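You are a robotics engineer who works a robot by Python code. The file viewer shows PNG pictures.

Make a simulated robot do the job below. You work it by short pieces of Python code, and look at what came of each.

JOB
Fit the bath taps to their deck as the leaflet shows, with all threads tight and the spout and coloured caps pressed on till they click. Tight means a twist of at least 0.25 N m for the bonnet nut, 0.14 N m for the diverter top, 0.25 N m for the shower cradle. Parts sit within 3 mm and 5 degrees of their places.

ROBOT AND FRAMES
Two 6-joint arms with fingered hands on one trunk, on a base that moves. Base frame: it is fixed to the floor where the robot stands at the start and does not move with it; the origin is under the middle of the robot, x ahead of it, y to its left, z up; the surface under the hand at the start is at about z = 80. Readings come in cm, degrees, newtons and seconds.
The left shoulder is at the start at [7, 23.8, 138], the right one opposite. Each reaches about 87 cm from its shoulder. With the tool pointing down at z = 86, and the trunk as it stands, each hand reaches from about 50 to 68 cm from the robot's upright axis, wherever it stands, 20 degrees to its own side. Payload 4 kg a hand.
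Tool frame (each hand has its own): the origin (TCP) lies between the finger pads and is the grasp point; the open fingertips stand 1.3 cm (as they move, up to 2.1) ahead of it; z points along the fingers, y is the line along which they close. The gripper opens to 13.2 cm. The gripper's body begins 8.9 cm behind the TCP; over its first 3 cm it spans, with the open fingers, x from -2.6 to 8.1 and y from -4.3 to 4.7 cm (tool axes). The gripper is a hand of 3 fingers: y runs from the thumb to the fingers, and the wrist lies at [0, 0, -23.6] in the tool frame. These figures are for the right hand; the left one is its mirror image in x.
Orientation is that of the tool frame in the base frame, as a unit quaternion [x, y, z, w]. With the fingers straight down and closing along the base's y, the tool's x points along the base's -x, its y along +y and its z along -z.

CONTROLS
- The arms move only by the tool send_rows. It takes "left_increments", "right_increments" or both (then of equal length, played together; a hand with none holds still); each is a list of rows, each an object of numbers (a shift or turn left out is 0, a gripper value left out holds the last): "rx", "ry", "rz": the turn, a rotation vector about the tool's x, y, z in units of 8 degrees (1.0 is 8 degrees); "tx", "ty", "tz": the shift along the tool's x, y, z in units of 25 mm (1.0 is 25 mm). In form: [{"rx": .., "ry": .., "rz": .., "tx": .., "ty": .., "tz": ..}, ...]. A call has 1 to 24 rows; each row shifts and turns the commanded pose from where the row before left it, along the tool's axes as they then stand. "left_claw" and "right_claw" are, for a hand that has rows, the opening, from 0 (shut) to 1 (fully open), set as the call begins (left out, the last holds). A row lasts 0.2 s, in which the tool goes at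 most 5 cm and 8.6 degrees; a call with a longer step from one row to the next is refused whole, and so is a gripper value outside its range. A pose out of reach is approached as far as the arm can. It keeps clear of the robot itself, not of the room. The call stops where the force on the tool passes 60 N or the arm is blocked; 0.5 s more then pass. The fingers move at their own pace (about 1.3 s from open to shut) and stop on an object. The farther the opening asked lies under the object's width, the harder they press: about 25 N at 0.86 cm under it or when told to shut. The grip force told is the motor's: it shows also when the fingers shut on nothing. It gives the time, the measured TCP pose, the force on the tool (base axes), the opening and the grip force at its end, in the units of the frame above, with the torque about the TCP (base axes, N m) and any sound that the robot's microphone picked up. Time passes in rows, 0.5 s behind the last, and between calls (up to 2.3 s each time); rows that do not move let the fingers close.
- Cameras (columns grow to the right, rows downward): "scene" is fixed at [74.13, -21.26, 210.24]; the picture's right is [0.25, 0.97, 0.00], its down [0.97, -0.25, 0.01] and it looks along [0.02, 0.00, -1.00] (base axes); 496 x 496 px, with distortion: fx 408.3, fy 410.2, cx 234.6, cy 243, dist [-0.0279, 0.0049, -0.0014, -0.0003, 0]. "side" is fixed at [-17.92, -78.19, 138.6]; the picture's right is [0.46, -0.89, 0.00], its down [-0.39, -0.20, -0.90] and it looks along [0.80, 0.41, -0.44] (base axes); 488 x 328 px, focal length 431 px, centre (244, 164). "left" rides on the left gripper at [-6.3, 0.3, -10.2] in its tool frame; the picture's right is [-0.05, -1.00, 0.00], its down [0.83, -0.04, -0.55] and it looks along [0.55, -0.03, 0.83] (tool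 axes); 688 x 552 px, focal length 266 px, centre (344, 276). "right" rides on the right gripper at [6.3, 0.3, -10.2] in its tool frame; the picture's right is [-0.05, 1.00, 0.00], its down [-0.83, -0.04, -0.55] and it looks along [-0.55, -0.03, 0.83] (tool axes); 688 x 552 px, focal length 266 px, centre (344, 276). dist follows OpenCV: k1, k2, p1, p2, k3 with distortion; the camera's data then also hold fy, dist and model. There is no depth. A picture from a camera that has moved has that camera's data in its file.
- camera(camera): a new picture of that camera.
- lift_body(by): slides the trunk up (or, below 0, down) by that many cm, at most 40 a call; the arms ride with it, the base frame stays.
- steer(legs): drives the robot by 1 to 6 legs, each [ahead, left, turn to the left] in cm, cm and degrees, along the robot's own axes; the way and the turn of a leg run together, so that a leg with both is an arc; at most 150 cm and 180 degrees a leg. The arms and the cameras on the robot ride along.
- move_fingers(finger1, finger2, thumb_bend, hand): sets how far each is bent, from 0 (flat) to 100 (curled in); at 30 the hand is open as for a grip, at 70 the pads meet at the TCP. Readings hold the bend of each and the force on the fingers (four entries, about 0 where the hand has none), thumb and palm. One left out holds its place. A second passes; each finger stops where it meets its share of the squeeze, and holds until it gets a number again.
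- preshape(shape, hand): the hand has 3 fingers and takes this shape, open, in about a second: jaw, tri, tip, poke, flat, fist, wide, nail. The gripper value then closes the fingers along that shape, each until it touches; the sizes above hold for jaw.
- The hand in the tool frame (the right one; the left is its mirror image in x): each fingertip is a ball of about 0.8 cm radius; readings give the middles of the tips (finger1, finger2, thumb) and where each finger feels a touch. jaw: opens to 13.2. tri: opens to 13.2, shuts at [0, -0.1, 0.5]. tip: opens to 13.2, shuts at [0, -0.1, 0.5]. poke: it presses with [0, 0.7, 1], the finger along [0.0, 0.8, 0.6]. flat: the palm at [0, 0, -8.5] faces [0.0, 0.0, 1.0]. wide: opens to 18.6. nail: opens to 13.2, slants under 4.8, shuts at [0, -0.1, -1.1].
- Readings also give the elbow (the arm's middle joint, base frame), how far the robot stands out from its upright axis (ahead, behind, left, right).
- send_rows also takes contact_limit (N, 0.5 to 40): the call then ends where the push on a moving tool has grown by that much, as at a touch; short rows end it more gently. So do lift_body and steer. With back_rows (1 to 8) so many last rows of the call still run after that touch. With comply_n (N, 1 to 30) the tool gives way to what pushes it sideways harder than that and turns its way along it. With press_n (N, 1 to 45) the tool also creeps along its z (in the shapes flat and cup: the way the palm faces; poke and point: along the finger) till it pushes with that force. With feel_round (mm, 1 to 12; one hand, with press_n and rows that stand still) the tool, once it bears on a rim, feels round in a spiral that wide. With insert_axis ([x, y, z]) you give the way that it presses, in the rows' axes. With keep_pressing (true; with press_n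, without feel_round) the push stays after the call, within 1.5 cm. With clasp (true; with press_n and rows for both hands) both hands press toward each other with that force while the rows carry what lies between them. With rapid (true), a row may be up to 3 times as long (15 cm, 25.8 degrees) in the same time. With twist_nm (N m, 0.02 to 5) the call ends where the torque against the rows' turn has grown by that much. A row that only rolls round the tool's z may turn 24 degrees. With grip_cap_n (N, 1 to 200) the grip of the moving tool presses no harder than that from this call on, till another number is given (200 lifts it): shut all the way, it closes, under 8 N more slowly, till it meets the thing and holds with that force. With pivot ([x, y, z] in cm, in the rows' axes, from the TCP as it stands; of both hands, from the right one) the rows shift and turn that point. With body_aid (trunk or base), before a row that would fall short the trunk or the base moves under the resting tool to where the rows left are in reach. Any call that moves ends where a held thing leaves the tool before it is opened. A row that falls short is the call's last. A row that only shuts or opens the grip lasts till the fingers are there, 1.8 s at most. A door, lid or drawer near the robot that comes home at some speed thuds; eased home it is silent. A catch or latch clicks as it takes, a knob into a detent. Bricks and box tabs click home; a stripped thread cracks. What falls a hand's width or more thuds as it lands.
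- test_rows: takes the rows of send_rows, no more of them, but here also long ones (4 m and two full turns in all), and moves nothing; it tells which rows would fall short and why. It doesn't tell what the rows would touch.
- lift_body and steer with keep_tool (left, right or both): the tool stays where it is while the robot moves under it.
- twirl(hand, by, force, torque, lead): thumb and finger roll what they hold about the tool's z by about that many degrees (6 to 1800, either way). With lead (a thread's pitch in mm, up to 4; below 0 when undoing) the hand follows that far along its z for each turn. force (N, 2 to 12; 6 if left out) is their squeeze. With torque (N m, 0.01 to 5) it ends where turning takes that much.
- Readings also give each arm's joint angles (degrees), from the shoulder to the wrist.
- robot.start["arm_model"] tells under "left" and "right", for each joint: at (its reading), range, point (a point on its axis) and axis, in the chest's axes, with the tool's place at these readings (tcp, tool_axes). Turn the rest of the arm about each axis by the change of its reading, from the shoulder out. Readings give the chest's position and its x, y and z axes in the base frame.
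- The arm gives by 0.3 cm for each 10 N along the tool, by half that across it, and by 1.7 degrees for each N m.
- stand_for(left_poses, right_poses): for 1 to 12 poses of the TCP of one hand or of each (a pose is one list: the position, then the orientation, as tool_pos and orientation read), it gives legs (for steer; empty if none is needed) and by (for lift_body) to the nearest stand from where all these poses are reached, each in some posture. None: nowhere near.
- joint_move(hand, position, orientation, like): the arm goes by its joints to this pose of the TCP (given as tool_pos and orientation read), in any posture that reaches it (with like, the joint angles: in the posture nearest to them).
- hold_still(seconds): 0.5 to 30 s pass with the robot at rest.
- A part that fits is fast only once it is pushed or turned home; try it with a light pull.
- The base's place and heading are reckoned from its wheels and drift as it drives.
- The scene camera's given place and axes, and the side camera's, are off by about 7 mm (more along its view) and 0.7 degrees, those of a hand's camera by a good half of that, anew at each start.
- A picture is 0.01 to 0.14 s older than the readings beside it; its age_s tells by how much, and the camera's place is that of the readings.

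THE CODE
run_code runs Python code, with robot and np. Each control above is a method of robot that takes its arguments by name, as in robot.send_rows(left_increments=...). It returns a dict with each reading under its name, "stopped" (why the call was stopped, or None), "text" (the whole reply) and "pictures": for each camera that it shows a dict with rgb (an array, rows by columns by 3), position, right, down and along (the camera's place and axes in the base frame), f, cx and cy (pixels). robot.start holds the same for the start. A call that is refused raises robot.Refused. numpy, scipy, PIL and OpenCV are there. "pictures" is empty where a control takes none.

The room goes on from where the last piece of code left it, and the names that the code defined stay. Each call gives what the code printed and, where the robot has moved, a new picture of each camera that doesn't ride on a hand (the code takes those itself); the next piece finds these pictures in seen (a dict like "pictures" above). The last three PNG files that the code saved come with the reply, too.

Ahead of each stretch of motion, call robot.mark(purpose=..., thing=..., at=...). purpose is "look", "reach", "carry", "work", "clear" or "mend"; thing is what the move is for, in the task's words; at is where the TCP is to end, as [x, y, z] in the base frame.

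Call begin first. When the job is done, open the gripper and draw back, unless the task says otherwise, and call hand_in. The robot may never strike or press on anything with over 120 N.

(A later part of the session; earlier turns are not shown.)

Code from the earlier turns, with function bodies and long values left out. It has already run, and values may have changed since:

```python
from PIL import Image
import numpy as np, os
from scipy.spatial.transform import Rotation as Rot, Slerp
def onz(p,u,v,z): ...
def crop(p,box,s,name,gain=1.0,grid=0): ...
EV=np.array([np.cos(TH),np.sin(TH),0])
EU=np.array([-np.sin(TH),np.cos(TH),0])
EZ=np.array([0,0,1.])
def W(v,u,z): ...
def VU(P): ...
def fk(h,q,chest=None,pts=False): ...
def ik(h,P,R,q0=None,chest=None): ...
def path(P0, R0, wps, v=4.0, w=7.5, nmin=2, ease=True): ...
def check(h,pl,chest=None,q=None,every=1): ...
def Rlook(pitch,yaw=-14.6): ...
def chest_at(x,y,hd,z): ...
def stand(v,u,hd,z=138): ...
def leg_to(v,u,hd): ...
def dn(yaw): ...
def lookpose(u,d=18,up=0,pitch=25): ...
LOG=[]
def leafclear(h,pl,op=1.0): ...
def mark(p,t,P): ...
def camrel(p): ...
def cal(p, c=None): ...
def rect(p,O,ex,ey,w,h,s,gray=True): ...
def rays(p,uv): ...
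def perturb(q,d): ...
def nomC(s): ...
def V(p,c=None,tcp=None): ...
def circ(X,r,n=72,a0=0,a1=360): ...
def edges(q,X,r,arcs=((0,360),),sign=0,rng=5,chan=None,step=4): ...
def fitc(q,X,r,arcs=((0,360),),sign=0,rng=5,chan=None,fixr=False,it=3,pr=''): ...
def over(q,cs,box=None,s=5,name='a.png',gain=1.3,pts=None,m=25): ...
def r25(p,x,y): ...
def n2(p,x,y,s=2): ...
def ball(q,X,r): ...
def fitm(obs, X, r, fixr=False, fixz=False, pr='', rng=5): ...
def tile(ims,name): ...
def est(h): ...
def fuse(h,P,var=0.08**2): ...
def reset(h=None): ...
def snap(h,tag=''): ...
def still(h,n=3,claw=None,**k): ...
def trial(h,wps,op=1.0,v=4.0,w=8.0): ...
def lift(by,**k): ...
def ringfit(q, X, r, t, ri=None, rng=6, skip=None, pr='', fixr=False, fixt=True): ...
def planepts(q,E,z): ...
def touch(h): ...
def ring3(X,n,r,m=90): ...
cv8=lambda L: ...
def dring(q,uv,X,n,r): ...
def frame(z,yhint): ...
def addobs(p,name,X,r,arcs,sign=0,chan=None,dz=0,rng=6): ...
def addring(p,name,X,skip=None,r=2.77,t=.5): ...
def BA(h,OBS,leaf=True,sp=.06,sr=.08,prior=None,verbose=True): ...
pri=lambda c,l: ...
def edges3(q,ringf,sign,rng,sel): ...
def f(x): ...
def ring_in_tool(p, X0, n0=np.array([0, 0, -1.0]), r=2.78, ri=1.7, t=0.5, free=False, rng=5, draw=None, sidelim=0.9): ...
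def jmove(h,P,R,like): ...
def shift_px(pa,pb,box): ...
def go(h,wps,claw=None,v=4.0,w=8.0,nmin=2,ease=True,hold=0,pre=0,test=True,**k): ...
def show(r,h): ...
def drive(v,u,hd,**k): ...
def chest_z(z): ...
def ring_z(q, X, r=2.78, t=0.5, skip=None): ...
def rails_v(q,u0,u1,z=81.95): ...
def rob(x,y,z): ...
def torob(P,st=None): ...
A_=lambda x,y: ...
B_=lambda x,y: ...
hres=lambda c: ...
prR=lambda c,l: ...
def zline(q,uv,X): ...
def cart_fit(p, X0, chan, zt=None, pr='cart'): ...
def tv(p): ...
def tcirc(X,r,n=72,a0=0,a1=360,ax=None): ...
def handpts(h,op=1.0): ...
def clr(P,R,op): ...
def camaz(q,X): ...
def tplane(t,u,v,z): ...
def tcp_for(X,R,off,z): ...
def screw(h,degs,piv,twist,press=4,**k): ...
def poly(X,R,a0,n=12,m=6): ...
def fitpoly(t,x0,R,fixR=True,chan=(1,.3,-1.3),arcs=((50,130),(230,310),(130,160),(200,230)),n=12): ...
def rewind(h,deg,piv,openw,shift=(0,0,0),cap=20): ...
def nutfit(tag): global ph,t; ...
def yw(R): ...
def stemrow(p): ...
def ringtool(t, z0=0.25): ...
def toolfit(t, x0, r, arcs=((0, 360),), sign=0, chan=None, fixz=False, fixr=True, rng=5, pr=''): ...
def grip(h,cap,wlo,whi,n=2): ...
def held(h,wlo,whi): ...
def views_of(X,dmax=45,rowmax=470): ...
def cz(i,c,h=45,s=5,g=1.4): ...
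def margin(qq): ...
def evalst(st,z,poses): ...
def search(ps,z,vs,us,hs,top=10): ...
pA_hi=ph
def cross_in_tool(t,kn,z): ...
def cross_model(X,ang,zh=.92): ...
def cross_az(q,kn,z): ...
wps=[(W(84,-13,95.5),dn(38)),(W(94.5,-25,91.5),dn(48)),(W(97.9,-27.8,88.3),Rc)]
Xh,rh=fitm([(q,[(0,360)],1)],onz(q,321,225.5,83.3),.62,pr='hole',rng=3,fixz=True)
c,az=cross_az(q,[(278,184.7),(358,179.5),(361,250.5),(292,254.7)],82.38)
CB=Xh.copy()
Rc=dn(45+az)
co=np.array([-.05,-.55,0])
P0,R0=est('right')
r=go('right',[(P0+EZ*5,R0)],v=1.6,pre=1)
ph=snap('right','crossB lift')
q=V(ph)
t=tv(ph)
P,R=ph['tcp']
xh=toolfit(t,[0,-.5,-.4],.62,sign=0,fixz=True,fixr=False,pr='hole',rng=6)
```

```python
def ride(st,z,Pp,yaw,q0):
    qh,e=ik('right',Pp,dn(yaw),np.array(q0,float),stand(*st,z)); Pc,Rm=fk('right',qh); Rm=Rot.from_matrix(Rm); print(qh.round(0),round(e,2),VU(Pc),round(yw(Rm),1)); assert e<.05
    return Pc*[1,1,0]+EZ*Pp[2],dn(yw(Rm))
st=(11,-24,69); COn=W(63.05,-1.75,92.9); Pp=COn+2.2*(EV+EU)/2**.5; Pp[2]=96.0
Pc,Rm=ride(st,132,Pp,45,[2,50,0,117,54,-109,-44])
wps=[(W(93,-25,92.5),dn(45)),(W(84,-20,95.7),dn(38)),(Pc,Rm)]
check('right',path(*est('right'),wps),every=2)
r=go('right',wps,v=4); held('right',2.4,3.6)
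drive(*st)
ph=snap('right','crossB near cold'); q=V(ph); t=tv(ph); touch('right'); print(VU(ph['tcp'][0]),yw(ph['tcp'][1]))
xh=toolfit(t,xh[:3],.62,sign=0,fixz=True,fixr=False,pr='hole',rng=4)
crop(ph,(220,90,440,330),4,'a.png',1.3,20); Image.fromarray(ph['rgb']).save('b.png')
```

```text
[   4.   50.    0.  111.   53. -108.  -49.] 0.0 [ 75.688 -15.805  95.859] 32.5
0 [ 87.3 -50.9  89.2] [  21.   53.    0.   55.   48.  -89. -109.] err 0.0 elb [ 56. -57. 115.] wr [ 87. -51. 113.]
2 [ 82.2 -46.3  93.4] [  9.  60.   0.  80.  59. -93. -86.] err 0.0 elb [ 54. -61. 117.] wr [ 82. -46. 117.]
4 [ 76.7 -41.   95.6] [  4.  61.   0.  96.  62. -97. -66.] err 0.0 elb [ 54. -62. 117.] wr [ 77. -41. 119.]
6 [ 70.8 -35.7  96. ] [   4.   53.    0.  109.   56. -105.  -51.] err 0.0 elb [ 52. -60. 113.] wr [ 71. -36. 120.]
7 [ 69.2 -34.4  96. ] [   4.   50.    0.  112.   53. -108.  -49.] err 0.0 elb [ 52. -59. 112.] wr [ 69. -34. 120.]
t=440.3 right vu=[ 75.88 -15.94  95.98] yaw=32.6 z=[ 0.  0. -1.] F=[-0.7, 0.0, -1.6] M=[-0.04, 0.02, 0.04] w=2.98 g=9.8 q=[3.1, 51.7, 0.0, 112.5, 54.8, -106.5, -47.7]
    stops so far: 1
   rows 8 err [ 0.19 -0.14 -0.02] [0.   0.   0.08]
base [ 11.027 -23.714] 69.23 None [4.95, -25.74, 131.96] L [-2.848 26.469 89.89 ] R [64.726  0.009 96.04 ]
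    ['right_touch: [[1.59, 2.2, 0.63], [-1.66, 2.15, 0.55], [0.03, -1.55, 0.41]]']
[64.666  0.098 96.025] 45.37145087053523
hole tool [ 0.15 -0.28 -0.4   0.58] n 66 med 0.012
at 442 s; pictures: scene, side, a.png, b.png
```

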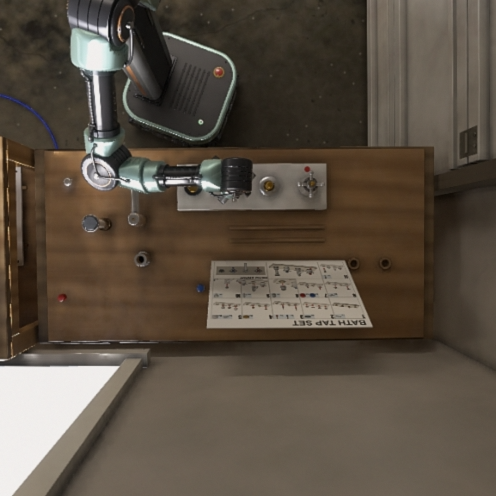

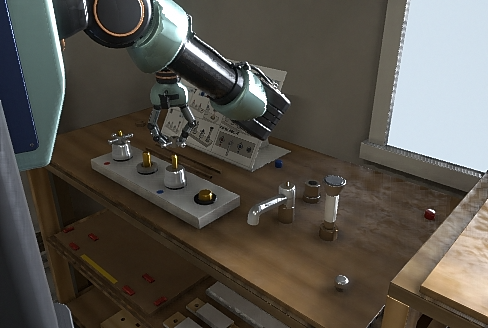

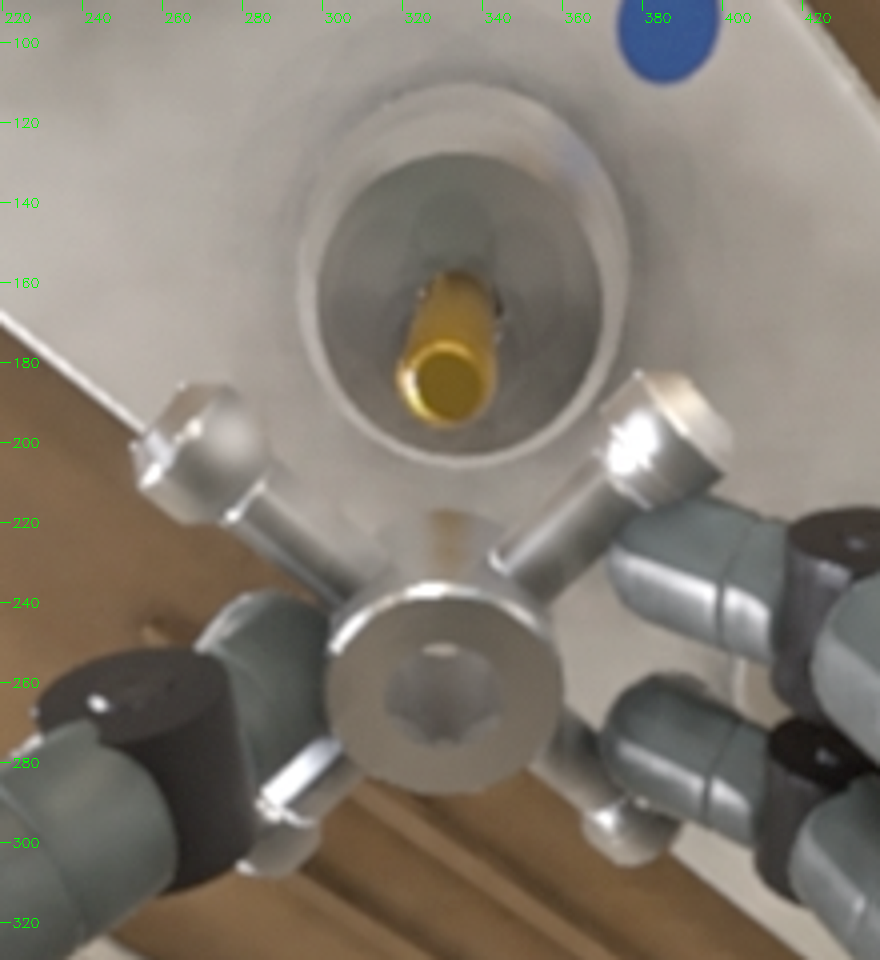

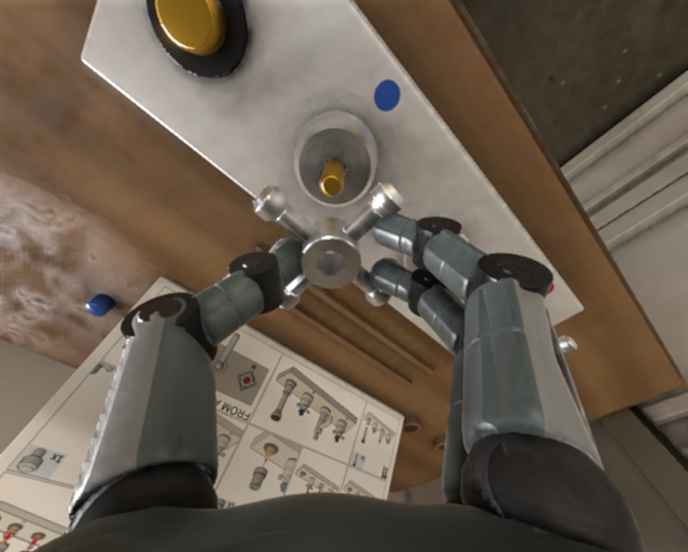

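```python
an=cross_in_tool(t,[(270.5,203),(386,199.5),(378,291.5),(285.5,294)],.52)
print('hole',tplane(t,330.3,263.4,-.4).round(2)); xo=toolfit(t,[.08,-.3,-.4],1.27,arcs=((70,290),),sign=0,fixz=True,fixr=False,pr='hub',rng=3)
xo=toolfit(tv([p for p in LOG if p['tag']=='crossB lift'][0]),[.02,-.34,-.4],1.27,arcs=((70,290),),sign=0,fixz=True,fixr=False,pr='hub at lift',rng=3)
S_=onz(q,331,185.3,92.9); print('stem top',VU(S_))
Xt,rt=fitm([(q,[(0,360)],1)],S_*[1,1,0]+EZ*89.05,2.2,pr='shroud top',rng=4,fixz=True)
Xs,rs=fitm([(q,[(0,360)],0,[1,.3,-1.3])],S_,.5,pr='stem',rng=2,fixz=True)
Xd,rd=fitm([(q,[(0,360)],-1,[-1,0,1])],onz(q,387,95,84.4),.85,fixz=True,pr='dot',rng=4)
for a_,b_ in [((83,61),(254,197)),((355,3),(583,309))]:
    d=VU(onz(q,*a_,84.4)-onz(q,*b_,84.4)); print('edge',np.degrees(np.arctan2(d[1],d[0]))%90)
over(q,[circ(Xt,rt,36),circ(S_,.58,24),circ(S_*[1,1,0]+EZ*89.3,.58,24)],s=8,m=8)
```

```text
knobs c [ 0.15 -0.34  0.52] r [3.29 3.37 3.27 3.36] ang [46.4 46.7 46.6 46.5]
hole [ 0.1  -0.29 -0.4 ]
hub tool [ 0.06 -0.28 -0.4   1.29] n 53 med 0.014
hub at lift tool [ 0.04 -0.34 -0.4   1.28] n 54 med 0.012
stem top [63.113 -1.795 92.9  ]
shroud top vu [63.08 -1.73 89.05] r 2.194 inl 88 / 88 rms 0.006
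stem vu [63.13 -1.81 92.9 ] r 0.538 inl 79 / 82 rms 0.03
dot vu [57.97 -1.69 84.4 ] r 0.861 inl 90 / 90 rms 0.004
edge 89.48842561464137
edge 89.64768377954124
at 442 s; pictures: a.png
```

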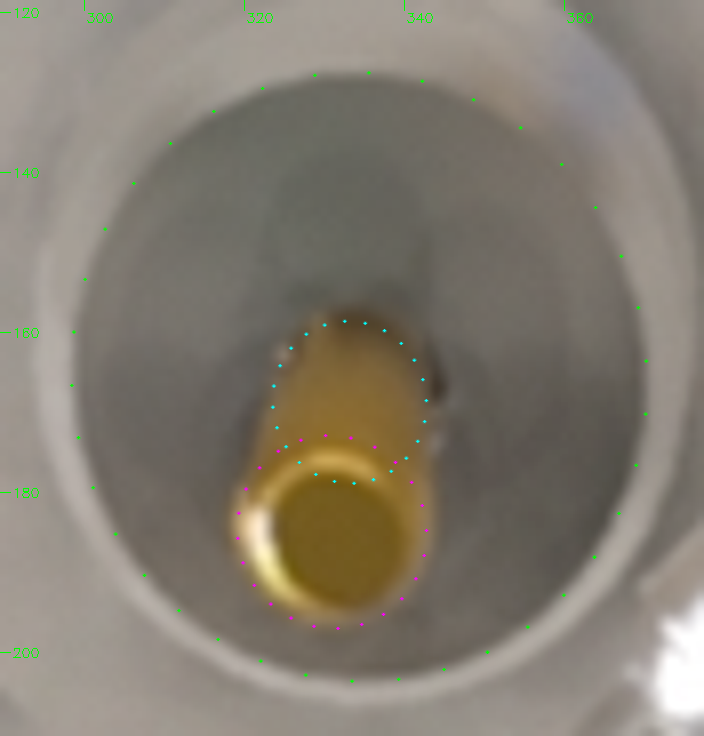

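```python
COn=W(63.11,-1.78,92.9); co=np.array([.11,-.31,0]); Rs=dn(46.1); Xd0=Xd.copy()
r=go('right',[(tcp_for(COn,Rs,co,95.8),Rs),(tcp_for(COn,Rs,co,95.1),Rs)],v=.9)
ph=snap('right','crossB above stem'); q=V(ph); P,R=ph['tcp']
Xd,rd=fitm([(q,[(0,360)],-1,[-1,0,1])],Xd,.85,fixz=True,pr='dot',rng=4); COn=COn+(Xd-Xd0); print('hub',VU(P+R.apply(co)),'stem',VU(COn))
r=go('right',[(tcp_for(COn,Rs,co,94.7),Rs),(tcp_for(COn,Rs,co,90.3),Rs)],v=.3,contact_limit=4,ease=False)
ph=snap('right','crossB down'); q=V(ph); t=tv(ph); touch('right')
crop(ph,(220,150,440,350),4,'a.png',1.3,20)
```

```text
t=443.4 right vu=[62.96 -1.52 94.96] yaw=45.8 z=[ 0.  0. -1.] F=[-0.2, 0.1, -2.5] M=[0.01, 0.0, -0.02] w=2.99 g=10.4 q=[-2.3, 54.7, 0.0, 116.6, 56.7, -102.7, -44.5]
    stops so far: 1
   rows 5 err [ 0.   -0.03 -0.14] [ 0.    0.   -0.26]
dot vu [57.81 -1.7  84.4 ] r 0.858 inl 90 / 90 rms 0.004
hub [63.11  -1.809 95.003] stem [62.951 -1.789 92.9  ]
t=447.1 right vu=[62.75 -1.48 90.96] yaw=45.8 z=[ 0.  0. -1.] F=[1.5, 0.3, 0.5] M=[0.02, -0.01, 0.01] w=2.98 g=10.7 q=[-4.2, 48.2, 0.0, 113.3, 49.3, -101.2, -49.0]
    stops so far: 1 | stopped in row 16 (right hand): the force on the tool changed by as much as was asked; the commanded pose now lies on the row's line, as far along as the tool got
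   rows 16 err [-0.06  0.02  0.66] [ 0.    0.   -0.26]
    ['right_touch: [[1.59, 2.11, 0.63], [-1.69, 2.07, 0.51], [0.11, -1.6, 0.38]]']
at 447 s; pictures: scene, side, a.png
```

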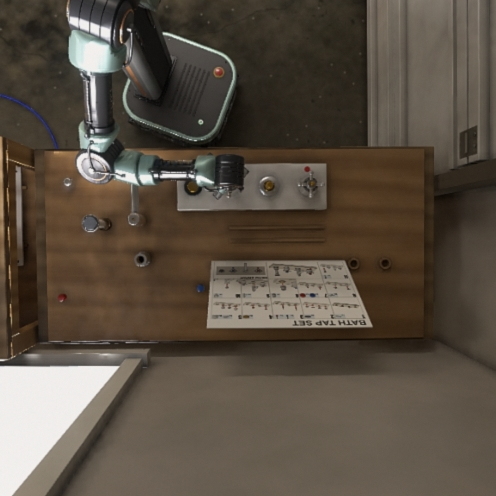

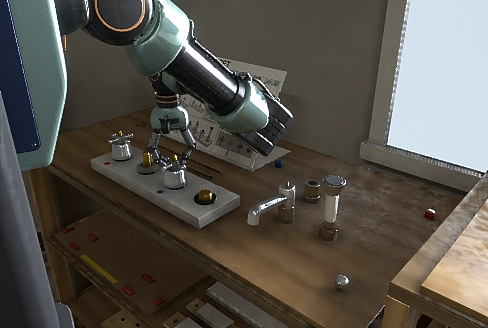

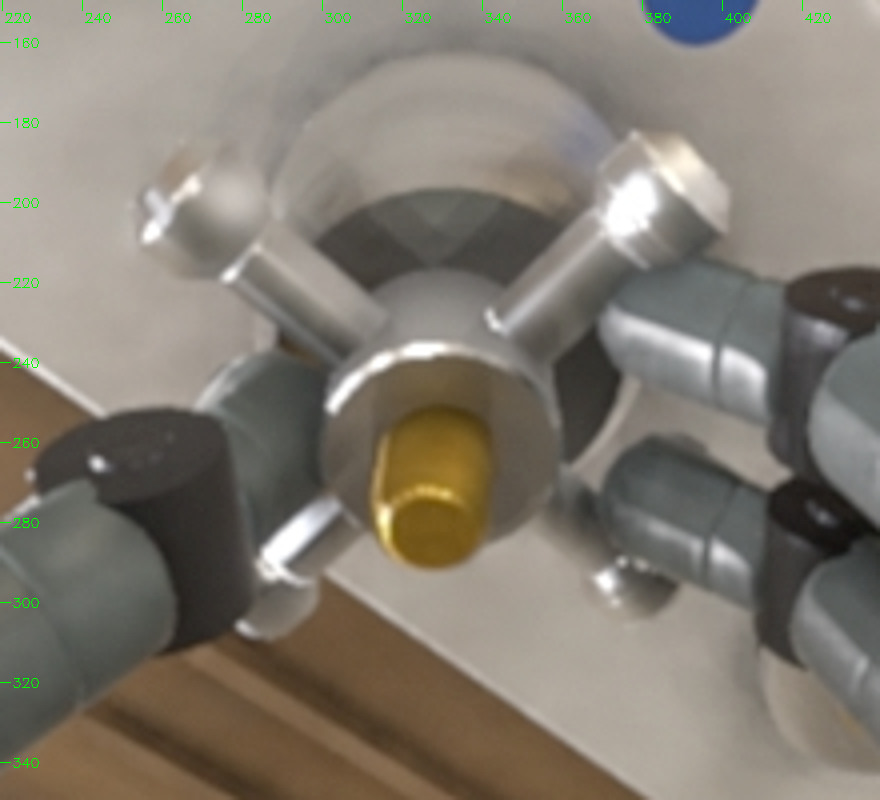

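```python
P0,R0=est('right')
mark('clear','cross handle',P0+EZ*5.2)
r=go('right',[(P0+EZ*5.2,R0)],claw=7/13.2,pre=3,grip_cap_n=20,v=2.2)
ph=snap('right','crossB released'); q=V(ph)
over(q,cross_model(COn*[1,1,0]+EZ*91.35,-.4),s=6,m=14)
print('red',VU(onz(V(pA_hi),265,252,82.7)))
print(views_of(W(97.6,-54.7,82.5),30)); print(views_of(W(94,-12,82.5),30))
```

```text
t=450.1 right vu=[63.07 -1.59 96.27] yaw=45.8 z=[ 0.002  0.001 -1.   ] F=[0.1, 0.0, 0.0] M=[0.01, 0.04, 0.03] w=6.99 g=0.1 q=[-2.0, 57.1, 0.0, 117.8, 59.2, -102.7, -42.9]
    stops so far: 1
   rows 7 err [ 0.29 -0.07  0.11] [ 0.03 -0.11  0.  ]
red [ 96.103 -54.949  82.7  ]
[(49, 'r1', 29, [62.0, 153.0]), (50, 'r2', 28, [251.0, 179.0]), (51, 'r3', 15, [171.0, 249.0]), (52, 'wR low', 12, [102.0, 269.0]), (53, 'wR press', 11, [81.0, 282.0]), (54, 'wR lift', 12, [104.0, 270.0]), (127, 'crossA hover', 23, [233.0, 332.0]), (128, 'crossA low', 18, [198.0, 388.0]), (129, 'crossA grip', 18, [197.0, 388.0]), (130, 'crossA lift', 22, [223.0, 333.0])]
[(0, '', 26, [267.0, 45.0]), (2, 'leafA', 27, [219.0, 172.0]), (3, 'leafB', 27, [74.0, 152.0]), (112, 'shroudB hover', 13, [558.0, 31.0]), (115, 'shroudB down', 28, [567.0, 425.0]), (127, 'crossA hover', 30, [625.0, 409.0]), (130, 'crossA lift', 29, [627.0, 414.0]), (135, 'crossB hover', 21, [507.0, 317.0]), (136, 'crossB low', 17, [560.0, 373.0]), (137, 'crossB lift', 21, [518.0, 318.0]), (140, 'crossB down', 27, [60.0, 349.0])]
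at 450 s; pictures: scene, side, a.png
```

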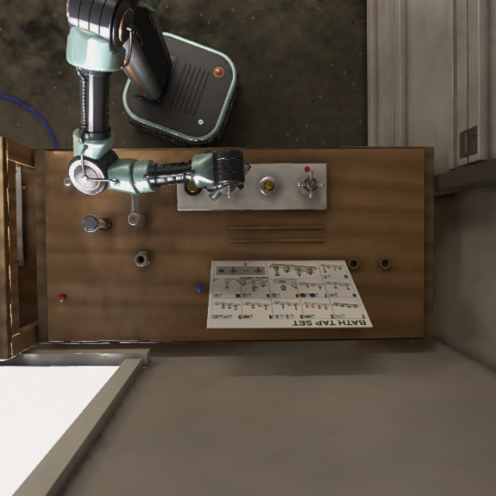

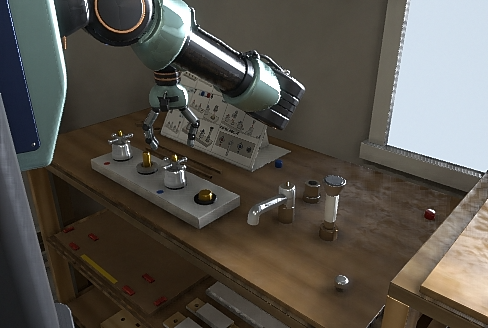

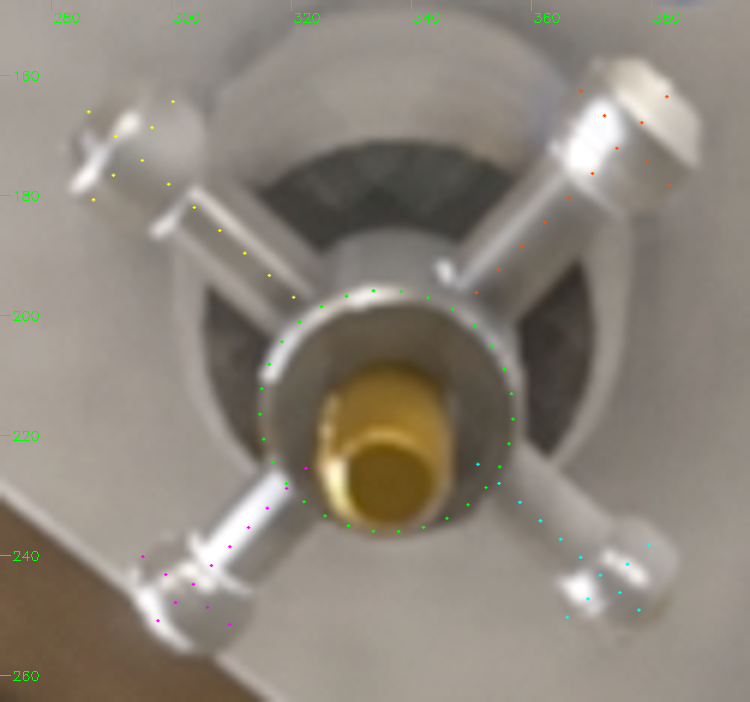

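```python
def czp(p,c,h=22,s=9,g=1.4):
    c=[int(c[0]),int(c[1])]; return crop(p,(c[0]-h,c[1]-h,c[0]+h,c[1]+h),s,None,g,10)
r1=np.hstack([czp(pA_hi,(265,252)),czp(LOG[120],(313,447)),czp(LOG[127],(228,325)),czp(LOG[49],(62,150))])
r2=np.hstack([czp(LOG[138],(99,305)),czp(LOG[58],(286,253)),czp(LOG[74],(294,237)),czp(LOG[0],(267,45))])
Image.fromarray(np.vstack([r1,r2])).save('a.png'); print(LOG[138]['tag'])
for i in (52,53,34,35): print(LOG[i]['tag'],LOG[i]['tips'].tolist())
```

```text
crossB near cold
wR low [[1.2, 3.39, -0.82], [-1.19, 3.34, -0.75], [-0.04, -3.44, -0.78]]
wR press [[1.2, 3.39, -0.82], [-1.19, 3.34, -0.75], [0.09, -3.57, -0.91]]
wd grip [[-1.13, 3.31, -0.87], [1.17, 3.35, -0.92], [0.02, -3.38, -0.95]]
wd lift [[-1.13, 3.31, -0.87], [1.23, 3.25, -0.75], [0.0, -3.33, -1.04]]
at 450 s; pictures: a.png
```

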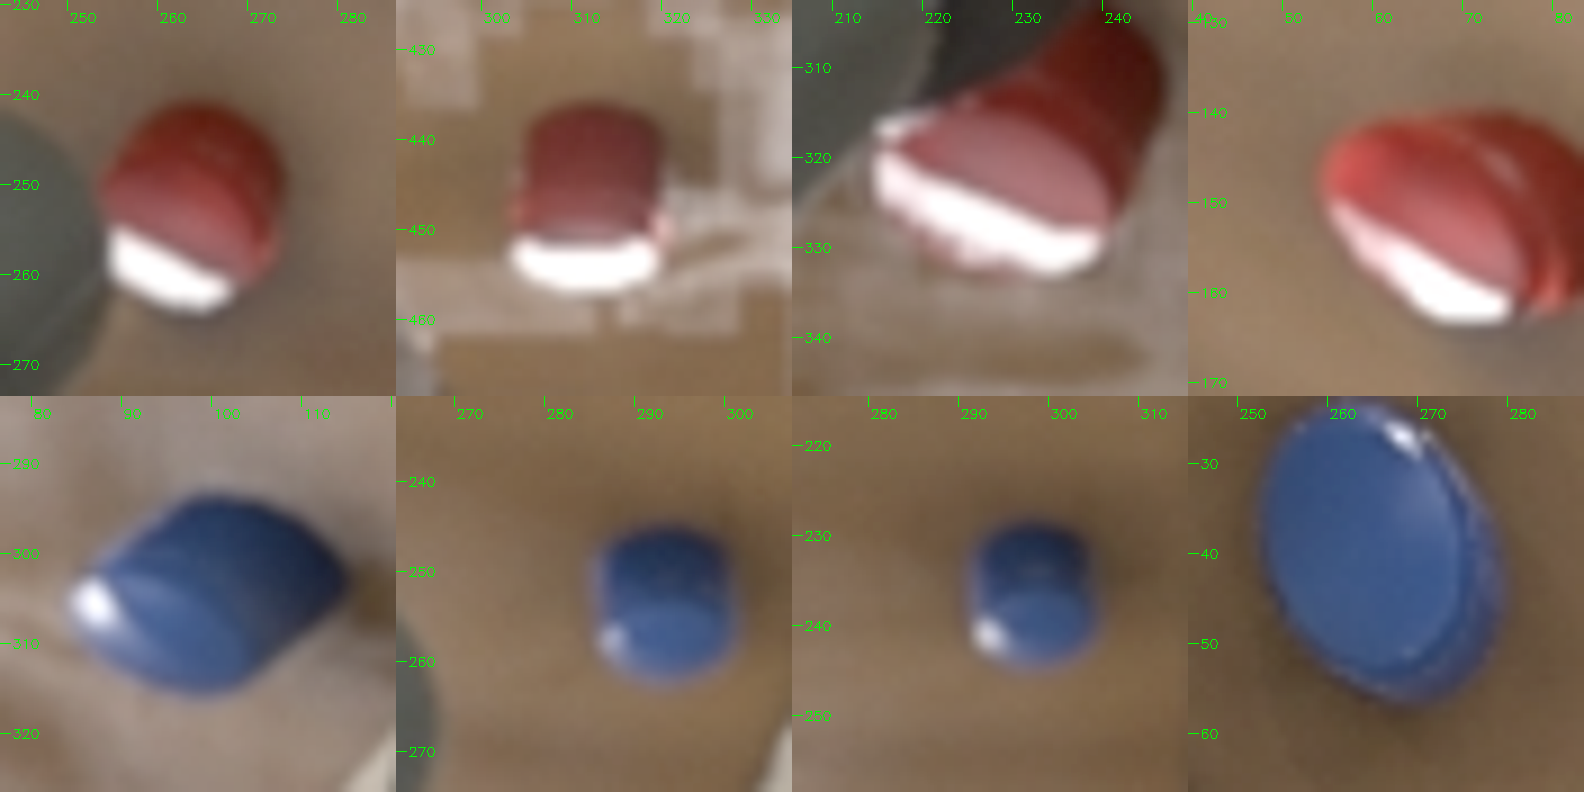

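```python
def cyl_from(p,near,far,r):
    qq=V(p); B=onz(qq,*near,81.2); d=(B-qq['position'])*[1,1,0]; d/=np.linalg.norm(d); C=B+d*r; T=zline(qq,far,C+d*r*.85); print(p['tag'],VU(C).round(2),'top z',T[2].round(2)); return C
cyl_from(LOG[120],(312.3,436),(311.5,456.8),1.1); cyl_from(pA_hi,(265.5,241),(263,264),1.1)
cyl_from(LOG[58],(293.5,244.8),(293.5,262.3),1.1); cyl_from(LOG[74],(298,228.3),(298.5,244.5),1.1)
RDc=W(96.3,-54.9,82.7)
ps=[(RDc,30),(RDc+EZ*6,30),(W(90,-42,94),30)]
print(search(ps,132,(16,17.5),range(-46,-27,2),range(35,66,5),14))
print(robot.start['text'][:1500] if 'text' in robot.start else '')
```

```text
shroudA hover 2 [ 96.65 -55.97  81.2 ] top z 82.97
crossA high [ 96.61 -55.59  81.2 ] top z 82.91
park [ 94.41 -10.57  81.2 ] top z 82.97
r4 [ 94.39 -11.19  81.2 ] top z 82.97
[(16, 17.5, -40, 50), (16, 16, -46, 55), (14, 17.5, -38, 50), (14, 17.5, -42, 50), (13, 17.5, -46, 55), (13, 16, -44, 55), (12, 17.5, -38, 45), (12, 17.5, -44, 50), (11, 17.5, -36, 50), (11, 17.5, -36, 45), (11, 17.5, -40, 45), (11, 17.5, -46, 50), (11, 16, -42, 55), (10, 17.5, -42, 45)]
time: 0.0
left_tool_pos: [63.83, 9.18, 106.15]
left_orientation: [0.0, 1.0, 0.0, 0.0]
left_contact_force: [-0.8, 0.1, -0.4]
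left_moment: [-0.01, 0.01, 0.03]
left_gripper_width: 13.19
left_finger_force: 0.1
left_shape: jaw
left_bend: [30.0, 30.0, 30.0]
left_finger forces: [0.0, 0.0, 0.0, 0.0, 0.0, 0.1]
left_fingertips: [[-1.15, 7.46, 0.48], [1.23, 7.43, 0.53], [-0.02, -7.46, 0.44]]
left_joint angles: [53.1, -16.1, 0.0, 56.5, -10.2, -110.2, 99.5]
left_elbow: [33.41, 14.82, 121.98]
right_tool_pos: [39.71, -47.07, 106.23]
right_orientation: [0.0, 1.0, 0.001, -0.001]
right_contact_force: [0.1, -0.7, 0.1]
right_moment: [0.0, -0.02, 0.02]
right_gripper_width: 13.17
right_finger_force: 0.1
right_shape: jaw
right_bend: [30.0, 30.0, 30.0]
right_finger forces: [0.1, 0.0, 0.0, 0.0, 0.1, 0.0]
right_fingertips: [[1.15, 7.34, 0.44], [-1.14, 7.39, 0.51], [0.05, -7.49, 0.35]]
right_joint angles: [-15.0, 91.9, 0.0, 111.8, 86.1, -75.4, -67.4]
right_elbow: [10.31, -55.83, 138.5]
trunk travel left (down, up): [-82.5, 11.5]
robot x, y, heading: [0.0, 0.0, -0.2]
stands out: [72.6, 23.5, 30.4, 62.4]
chest position: [0.33, -0.17, 137.95]
chest axes: [[1.0, 0.0, -0.0027], [0.0, 1.0, 0.0015], [0.0027, -0.0015, 1.0]]
at 450 s; pictures: none, as the robot has not moved
```

```python
RDc=W(96.6,-55.6,83.0); Rc=dn(28)
mark('reach','red cap',RDc-EZ*.3)
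r=go('right',[(W(77,2.3,96.3),dn(47))],claw=4.6/13.2)
drive(16.8,-39.5,50)
wps=[(W(93,-48,93.5),Rc),(W(96,-54.8,89.5),Rc),(W(96.4,-55.5,87.3),Rc)]
check('right',path(*est('right'),wps),every=2)
r=go('right',wps)
ph=snap('right','red hover'); q=V(ph); print(VU(ph['tcp'][0]))
crop(ph,(270,150,410,280),6,'a.png',1.3,20); Image.fromarray(ph['rgb']).save('b.png')
```

```text
t=451.5 right vu=[77.17  2.4  96.23] yaw=46.9 z=[-0.003 -0.002 -1.   ] F=[0.1, 0.3, 0.2] M=[0.0, -0.01, 0.01] w=4.55 g=0.0 q=[20.3, 48.4, 0.0, 84.3, 47.1, -106.6, -71.9]
    stops so far: 1
   rows 5 err [ 0.17  0.1  -0.07] [-0.06  0.22 -0.1 ]
base [ 16.77  -39.578] 50.03 None [6.67, -42.52, 131.98] L [20.047 12.561 90.01 ] R [ 87.878 -36.26   96.21 ]
0 [ 76.1 -59.   96.1] [  20.   50.    0.   82.   48. -105.  -74.] err 0.0 elb [ 48. -72. 114.] wr [ 76. -59. 120.]
2 [ 77.2 -65.6  94.8] [ 14.  59.   0.  76.  56. -96. -79.] err 0.0 elb [ 47. -76. 117.] wr [ 77. -66. 118.]
4 [ 78.2 -72.1  92.7] [ 11.  62.   0.  66.  60. -90. -89.] err 0.0 elb [ 47. -78. 118.] wr [ 78. -72. 116.]
6 [ 79.1 -77.6  88.9] [  16.   60.    0.   50.   57.  -84. -101.] err 0.0 elb [ 48. -76. 117.] wr [ 79. -78. 113.]
7 [ 79.3 -78.   87.3] [  18.   58.    0.   46.   54.  -83. -104.] err 0.0 elb [ 48. -75. 117.] wr [ 79. -78. 111.]
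t=455.6 right vu=[ 96.73 -55.35  87.5 ] yaw=28.1 z=[-0.002  0.006 -1.   ] F=[-0.4, -0.6, 0.6] M=[0.0, 0.04, 0.0] w=4.54 g=0.1 q=[18.0, 58.3, 0.0, 46.3, 55.1, -83.0, -104.2]
    stops so far: 1
   rows 8 err [0.33 0.15 0.2 ] [0.34 0.04 0.07]
[ 96.694 -55.345  87.536]
at 456 s; pictures: scene, side, a.png, b.png
```

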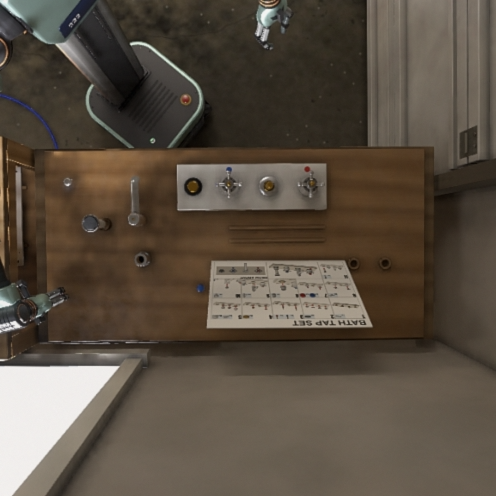

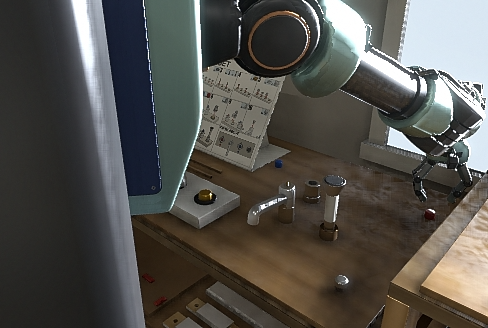

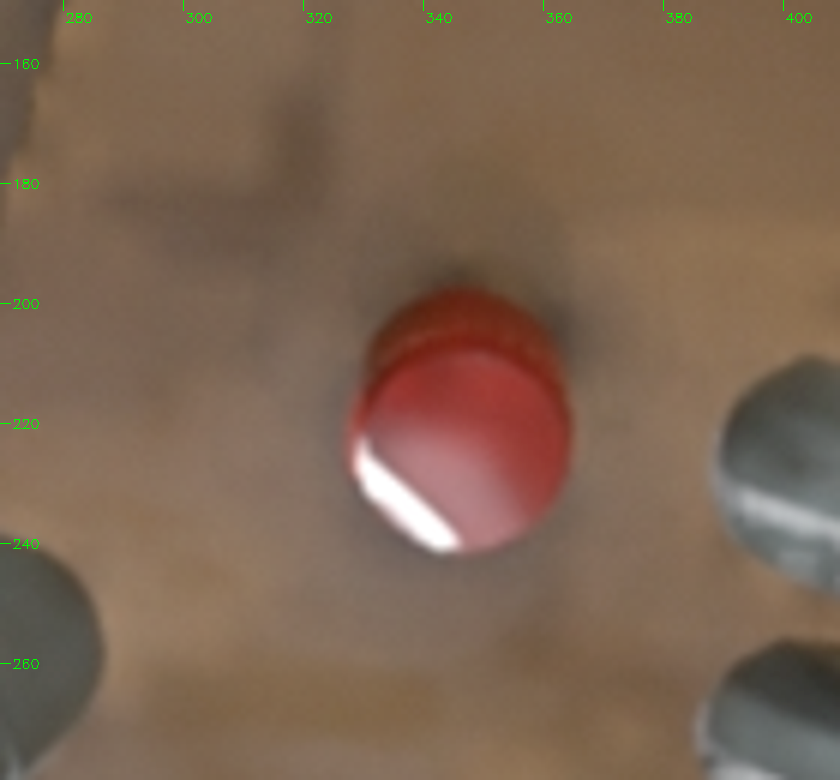

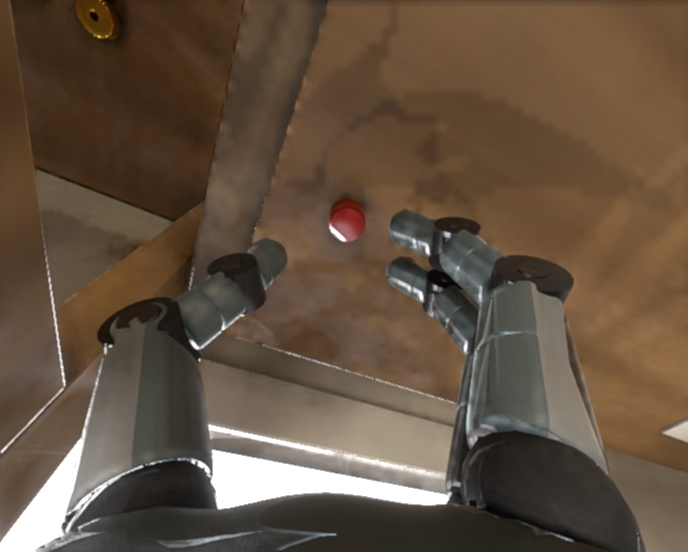

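```python
a=camaz(q,RDc)
Xb,rb=fitm([(q,[(a-70,a+70)],-1,[1.5,-1.5,0])],onz(q,346,212,81.2),1.1,fixz=True,fixr=True,pr='base',rng=4)
for z in (82.6,82.8,83.0): Xt,rt=fitm([(q,[(a+75,a+285)],0)],onz(q,346,223,z),1.08,fixz=True,pr='top',rng=3)
C=cyl_from(ph,(346,197.3),(345,241.5),1.1)
RDc=(C+Xb)/2; RDc[2]=83.0; ko=np.array([0,.25,0])
r=go('right',[(tcp_for(RDc,Rc,ko,85.2),Rc),(tcp_for(RDc,Rc,ko,82.8),Rc)],v=1.5)
ph=snap('right','red low'); q=V(ph); t=tv(ph); P,R=ph['tcp']; print(R.inv().apply(RDc-P).round(2))
over(q,[circ(RDc*[1,1,0]+EZ*81.2,1.1,30),circ(RDc*[1,1,0]+EZ*82.8,1.1,30)],s=4,box=(240,180,440,330))
```

```text
base vu [ 96.76 -54.72  81.2 ] r 1.1 inl 33 / 33 rms 0.021
top vu [ 96.83 -54.71  82.6 ] r 1.103 inl 48 / 48 rms 0.026
top vu [ 96.76 -54.75  82.8 ] r 1.088 inl 48 / 48 rms 0.026
top vu [ 96.68 -54.79  83.  ] r 1.074 inl 48 / 48 rms 0.025
red hover [ 96.71 -54.74  81.2 ] top z 83.25
t=456.8 right vu=[ 96.56 -55.04  82.74] yaw=28.1 z=[-0.004  0.005 -1.   ] F=[0.0, -0.2, -0.3] M=[-0.01, 0.01, 0.0] w=4.54 g=0.1 q=[24.3, 52.5, 0.0, 34.6, 48.2, -77.2, -109.9]
    stops so far: 1
   rows 5 err [-0.29 -0.08 -0.06] [0.33 0.15 0.07]
[-0.22  0.2  -0.29]
at 457 s; pictures: scene, side, a.png
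```

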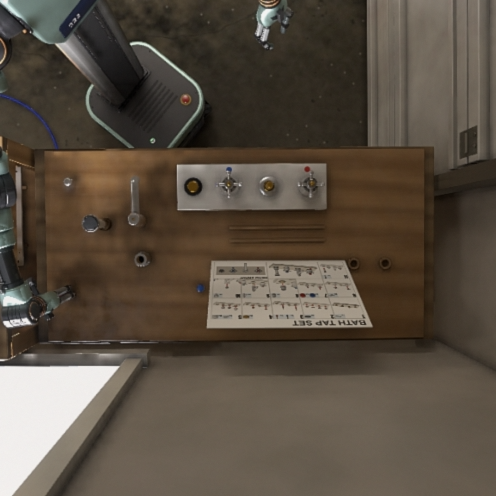

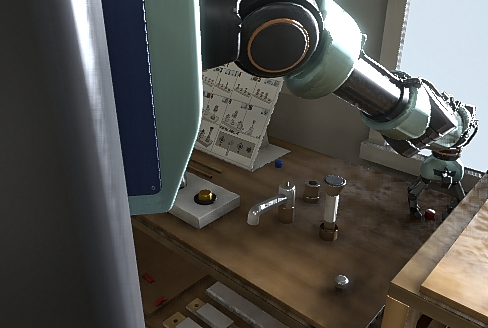

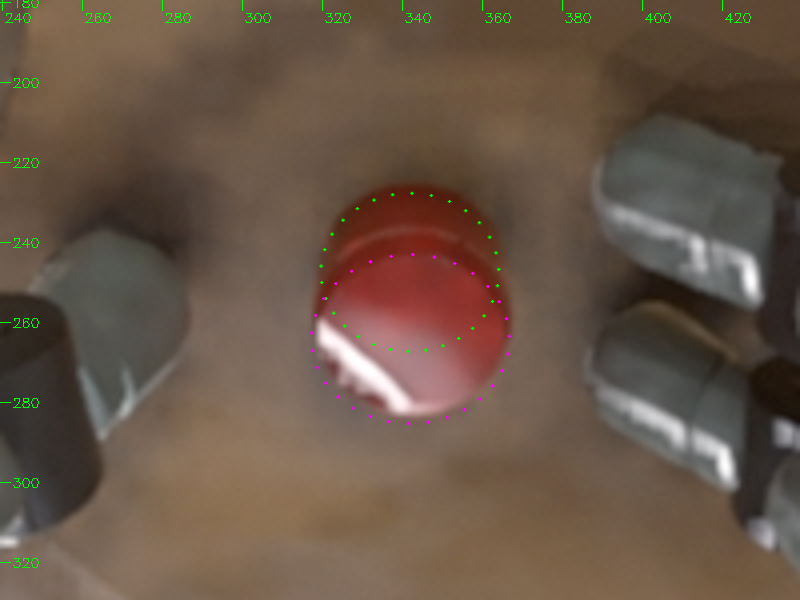

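```python
r=grip('right',14,0.8,2.3,n=3)
p_g=snap('right','red grip')
mark('carry','red cap',W(63,22.2,93))
P0,R0=est('right')
r=go('right',[(P0+EZ*5,R0)],v=1.8); touch('right'); print(r['right_finger forces'],r['right_fingertips']); held('right',.8,2.3)
ph=snap('right','red lift'); q=V(ph); t=tv(ph); P,R=ph['tcp']
def capmodel(c,zb,h=1.6):
    return [tcirc([c[0],c[1],zb],1.1,30),tcirc([c[0],c[1],zb-h],1.1,30)]
A=over(tv(p_g),capmodel((-.1,.2),1.52),s=6,box=(280,200,410,310),name=None); B=over(t,capmodel((-.1,.2),1.52),s=6,box=(280,200,410,310),name=None); tile([A,B],'a.png')
```

```text
t=459.0 right vu=[ 96.57 -55.03  82.77] yaw=28.1 z=[-0.002  0.006 -1.   ] F=[0.0, 0.8, 0.3] M=[0.0, -0.02, -0.02] w=1.3 g=14.4 q=[24.2, 52.5, 0.0, 34.8, 48.2, -77.2, -109.8]
    stops so far: 1
   tips [[1.21, 1.04, 0.4], [-1.18, 1.76, 0.5], [0.03, -1.44, 0.26]] ff [4.0, 8.4, 0.1, 0.0, 11.2, 0.0]
    ['right_touch: [[0.72, 0.77, 0.37], [-0.88, 1.21, 0.47], [-0.21, -0.78, 0.38]]']
t=460.4 right vu=[ 96.73 -55.07  87.59] yaw=28.1 z=[-0.004  0.005 -1.   ] F=[-1.0, 0.1, 0.0] M=[0.02, 0.02, 0.02] w=1.3 g=14.4 q=[17.9, 58.2, 0.0, 46.9, 54.8, -83.2, -103.6]
    stops so far: 1
   rows 4 err [ 0.12 -0.06 -0.1 ] [0. 0. 0.]
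    ['right_touch: [[0.71, 0.8, 0.4], [-0.93, 1.19, 0.48], [-0.26, -0.75, 0.36]]']
[3.6, 9.2, 0.0, 0.0, 11.5, 0.0] [[1.21, 1.04, 0.4], [-1.21, 1.65, 0.54], [0.03, -1.44, 0.26]]
at 460 s; pictures: scene, side, a.png
```

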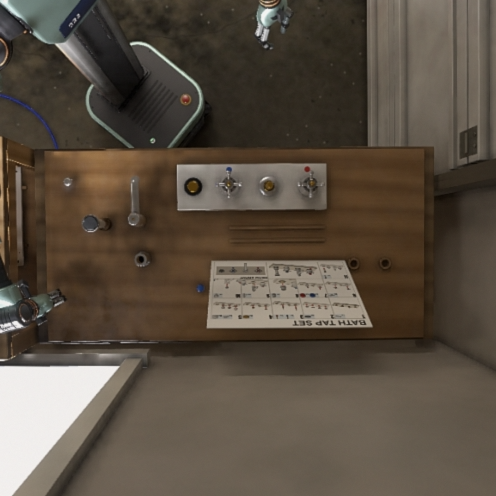

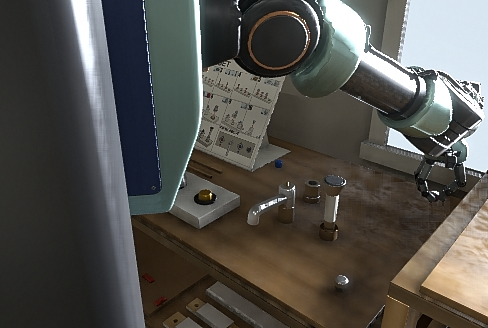

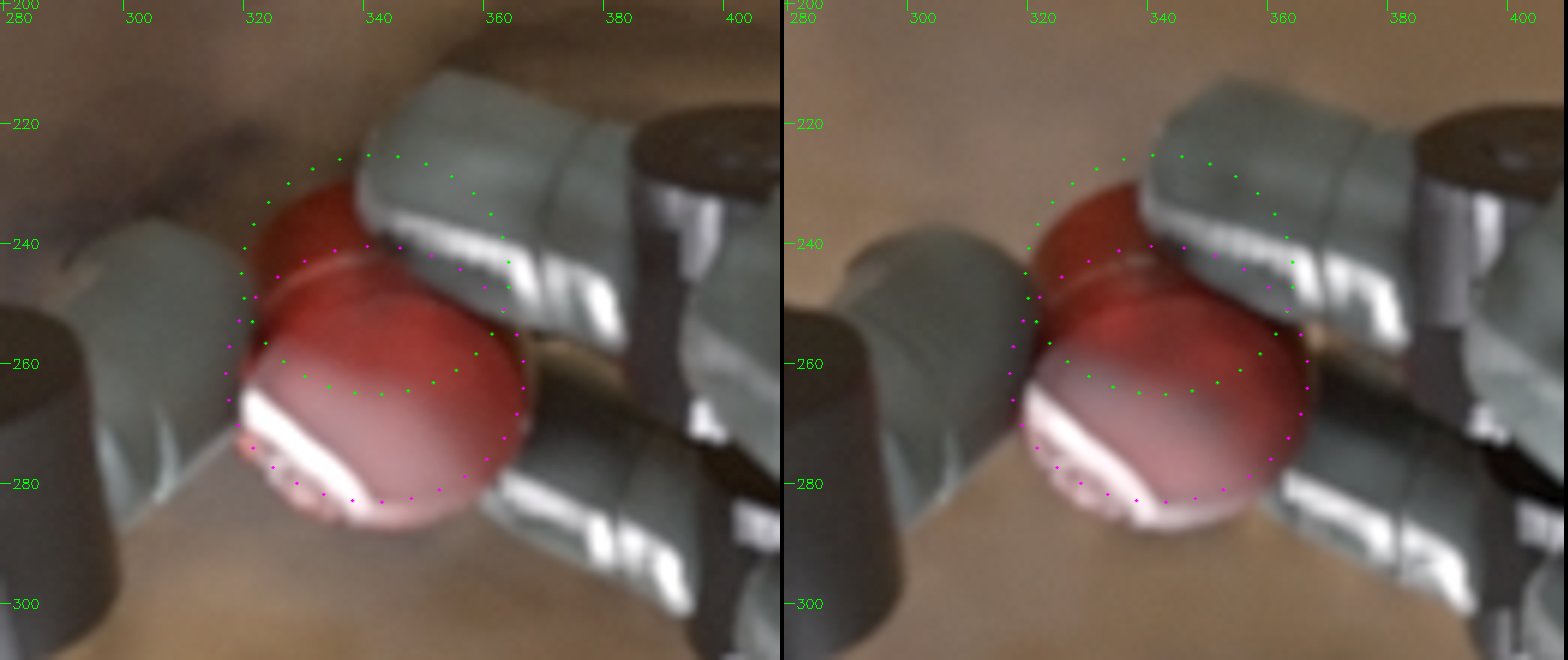

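```python
st=(12,-24.8,69); HOn=W(63.05,22.25,92.9); Pp=HOn+2.2*(EV+EU)/2**.5; Pp[2]=95.9
Pc,Rm=ride(st,132,Pp,45,[50,9,0,55,6,-106,-71])
wps=[(W(94,-49,93),Rc),(W(88,-34,95.8),dn(27)),(Pc,Rm)]
check('right',path(*est('right'),wps),every=2)
r=go('right',wps,v=4); held('right',.8,2.3)
drive(*st)
ph=snap('right','red near hot'); q=V(ph); t=tv(ph); touch('right'); print(VU(ph['tcp'][0]),yw(ph['tcp'][1]))
over(t,capmodel((-.33,.24),1.52),s=4,box=(230,100,450,320))
```

```text
[  50.    9.    0.   55.    6. -105.  -71.] 0.0 [ 82.289 -10.638  95.766] 26.2
0 [ 79.4 -76.4  89. ] [  17.   59.    0.   51.   55.  -85. -101.] err 0.0 elb [ 48. -76. 117.] wr [ 79. -77. 113.]
2 [ 78.5 -70.4  93.2] [ 14.  60.   0.  68.  58. -92. -87.] err 0.0 elb [ 47. -77. 117.] wr [ 78. -70. 117.]
4 [ 77.3 -63.1  95. ] [  17.   55.    0.   77.   52. -100.  -78.] err 0.0 elb [ 48. -74. 115.] wr [ 77. -63. 119.]
6 [ 76.6 -55.7  95.8] [  24.   44.    0.   81.   41. -107.  -74.] err 0.0 elb [ 49. -69. 112.] wr [ 77. -56. 119.]
8 [ 76.6 -48.1  95.9] [  32.   31.    0.   78.   28. -111.  -73.] err 0.0 elb [ 49. -62. 110.] wr [ 77. -48. 119.]
10 [ 76.6 -40.5  95.9] [  39.   20.    0.   71.   17. -111.  -73.] err 0.0 elb [ 50. -54. 111.] wr [ 77. -41. 120.]
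12 [ 76.9 -33.   95.9] [  47.   11.    0.   59.    8. -107.  -72.] err 0.0 elb [ 50. -48. 113.] wr [ 77. -33. 120.]
13 [ 76.9 -31.1  95.9] [  50.    9.    0.   55.    6. -106.  -71.] err 0.0 elb [ 50. -47. 114.] wr [ 77. -31. 120.]
t=464.3 right vu=[ 82.06 -10.66  95.91] yaw=26.5 z=[-0.001  0.004 -1.   ] F=[-0.2, -0.2, -0.3] M=[0.01, 0.02, -0.01] w=1.25 g=14.5 q=[48.2, 8.9, 0.0, 59.1, 6.4, -107.3, -71.0]
    stops so far: 1
   rows 14 err [-0.23 -0.02  0.01] [0.23 0.02 0.2 ]
base [ 11.936 -25.337] 69.33 None [5.54, -26.83, 131.98] L [-2.151 25.266 89.92 ] R [64.084 23.653 95.97 ]
    ['right_touch: [[0.65, 0.75, 0.31], [-1.06, 1.13, 0.44], [-0.19, -0.91, 0.32]]']
[64.071 23.638 96.014] 45.371735848880576
at 466 s; pictures: scene, side, a.png
```

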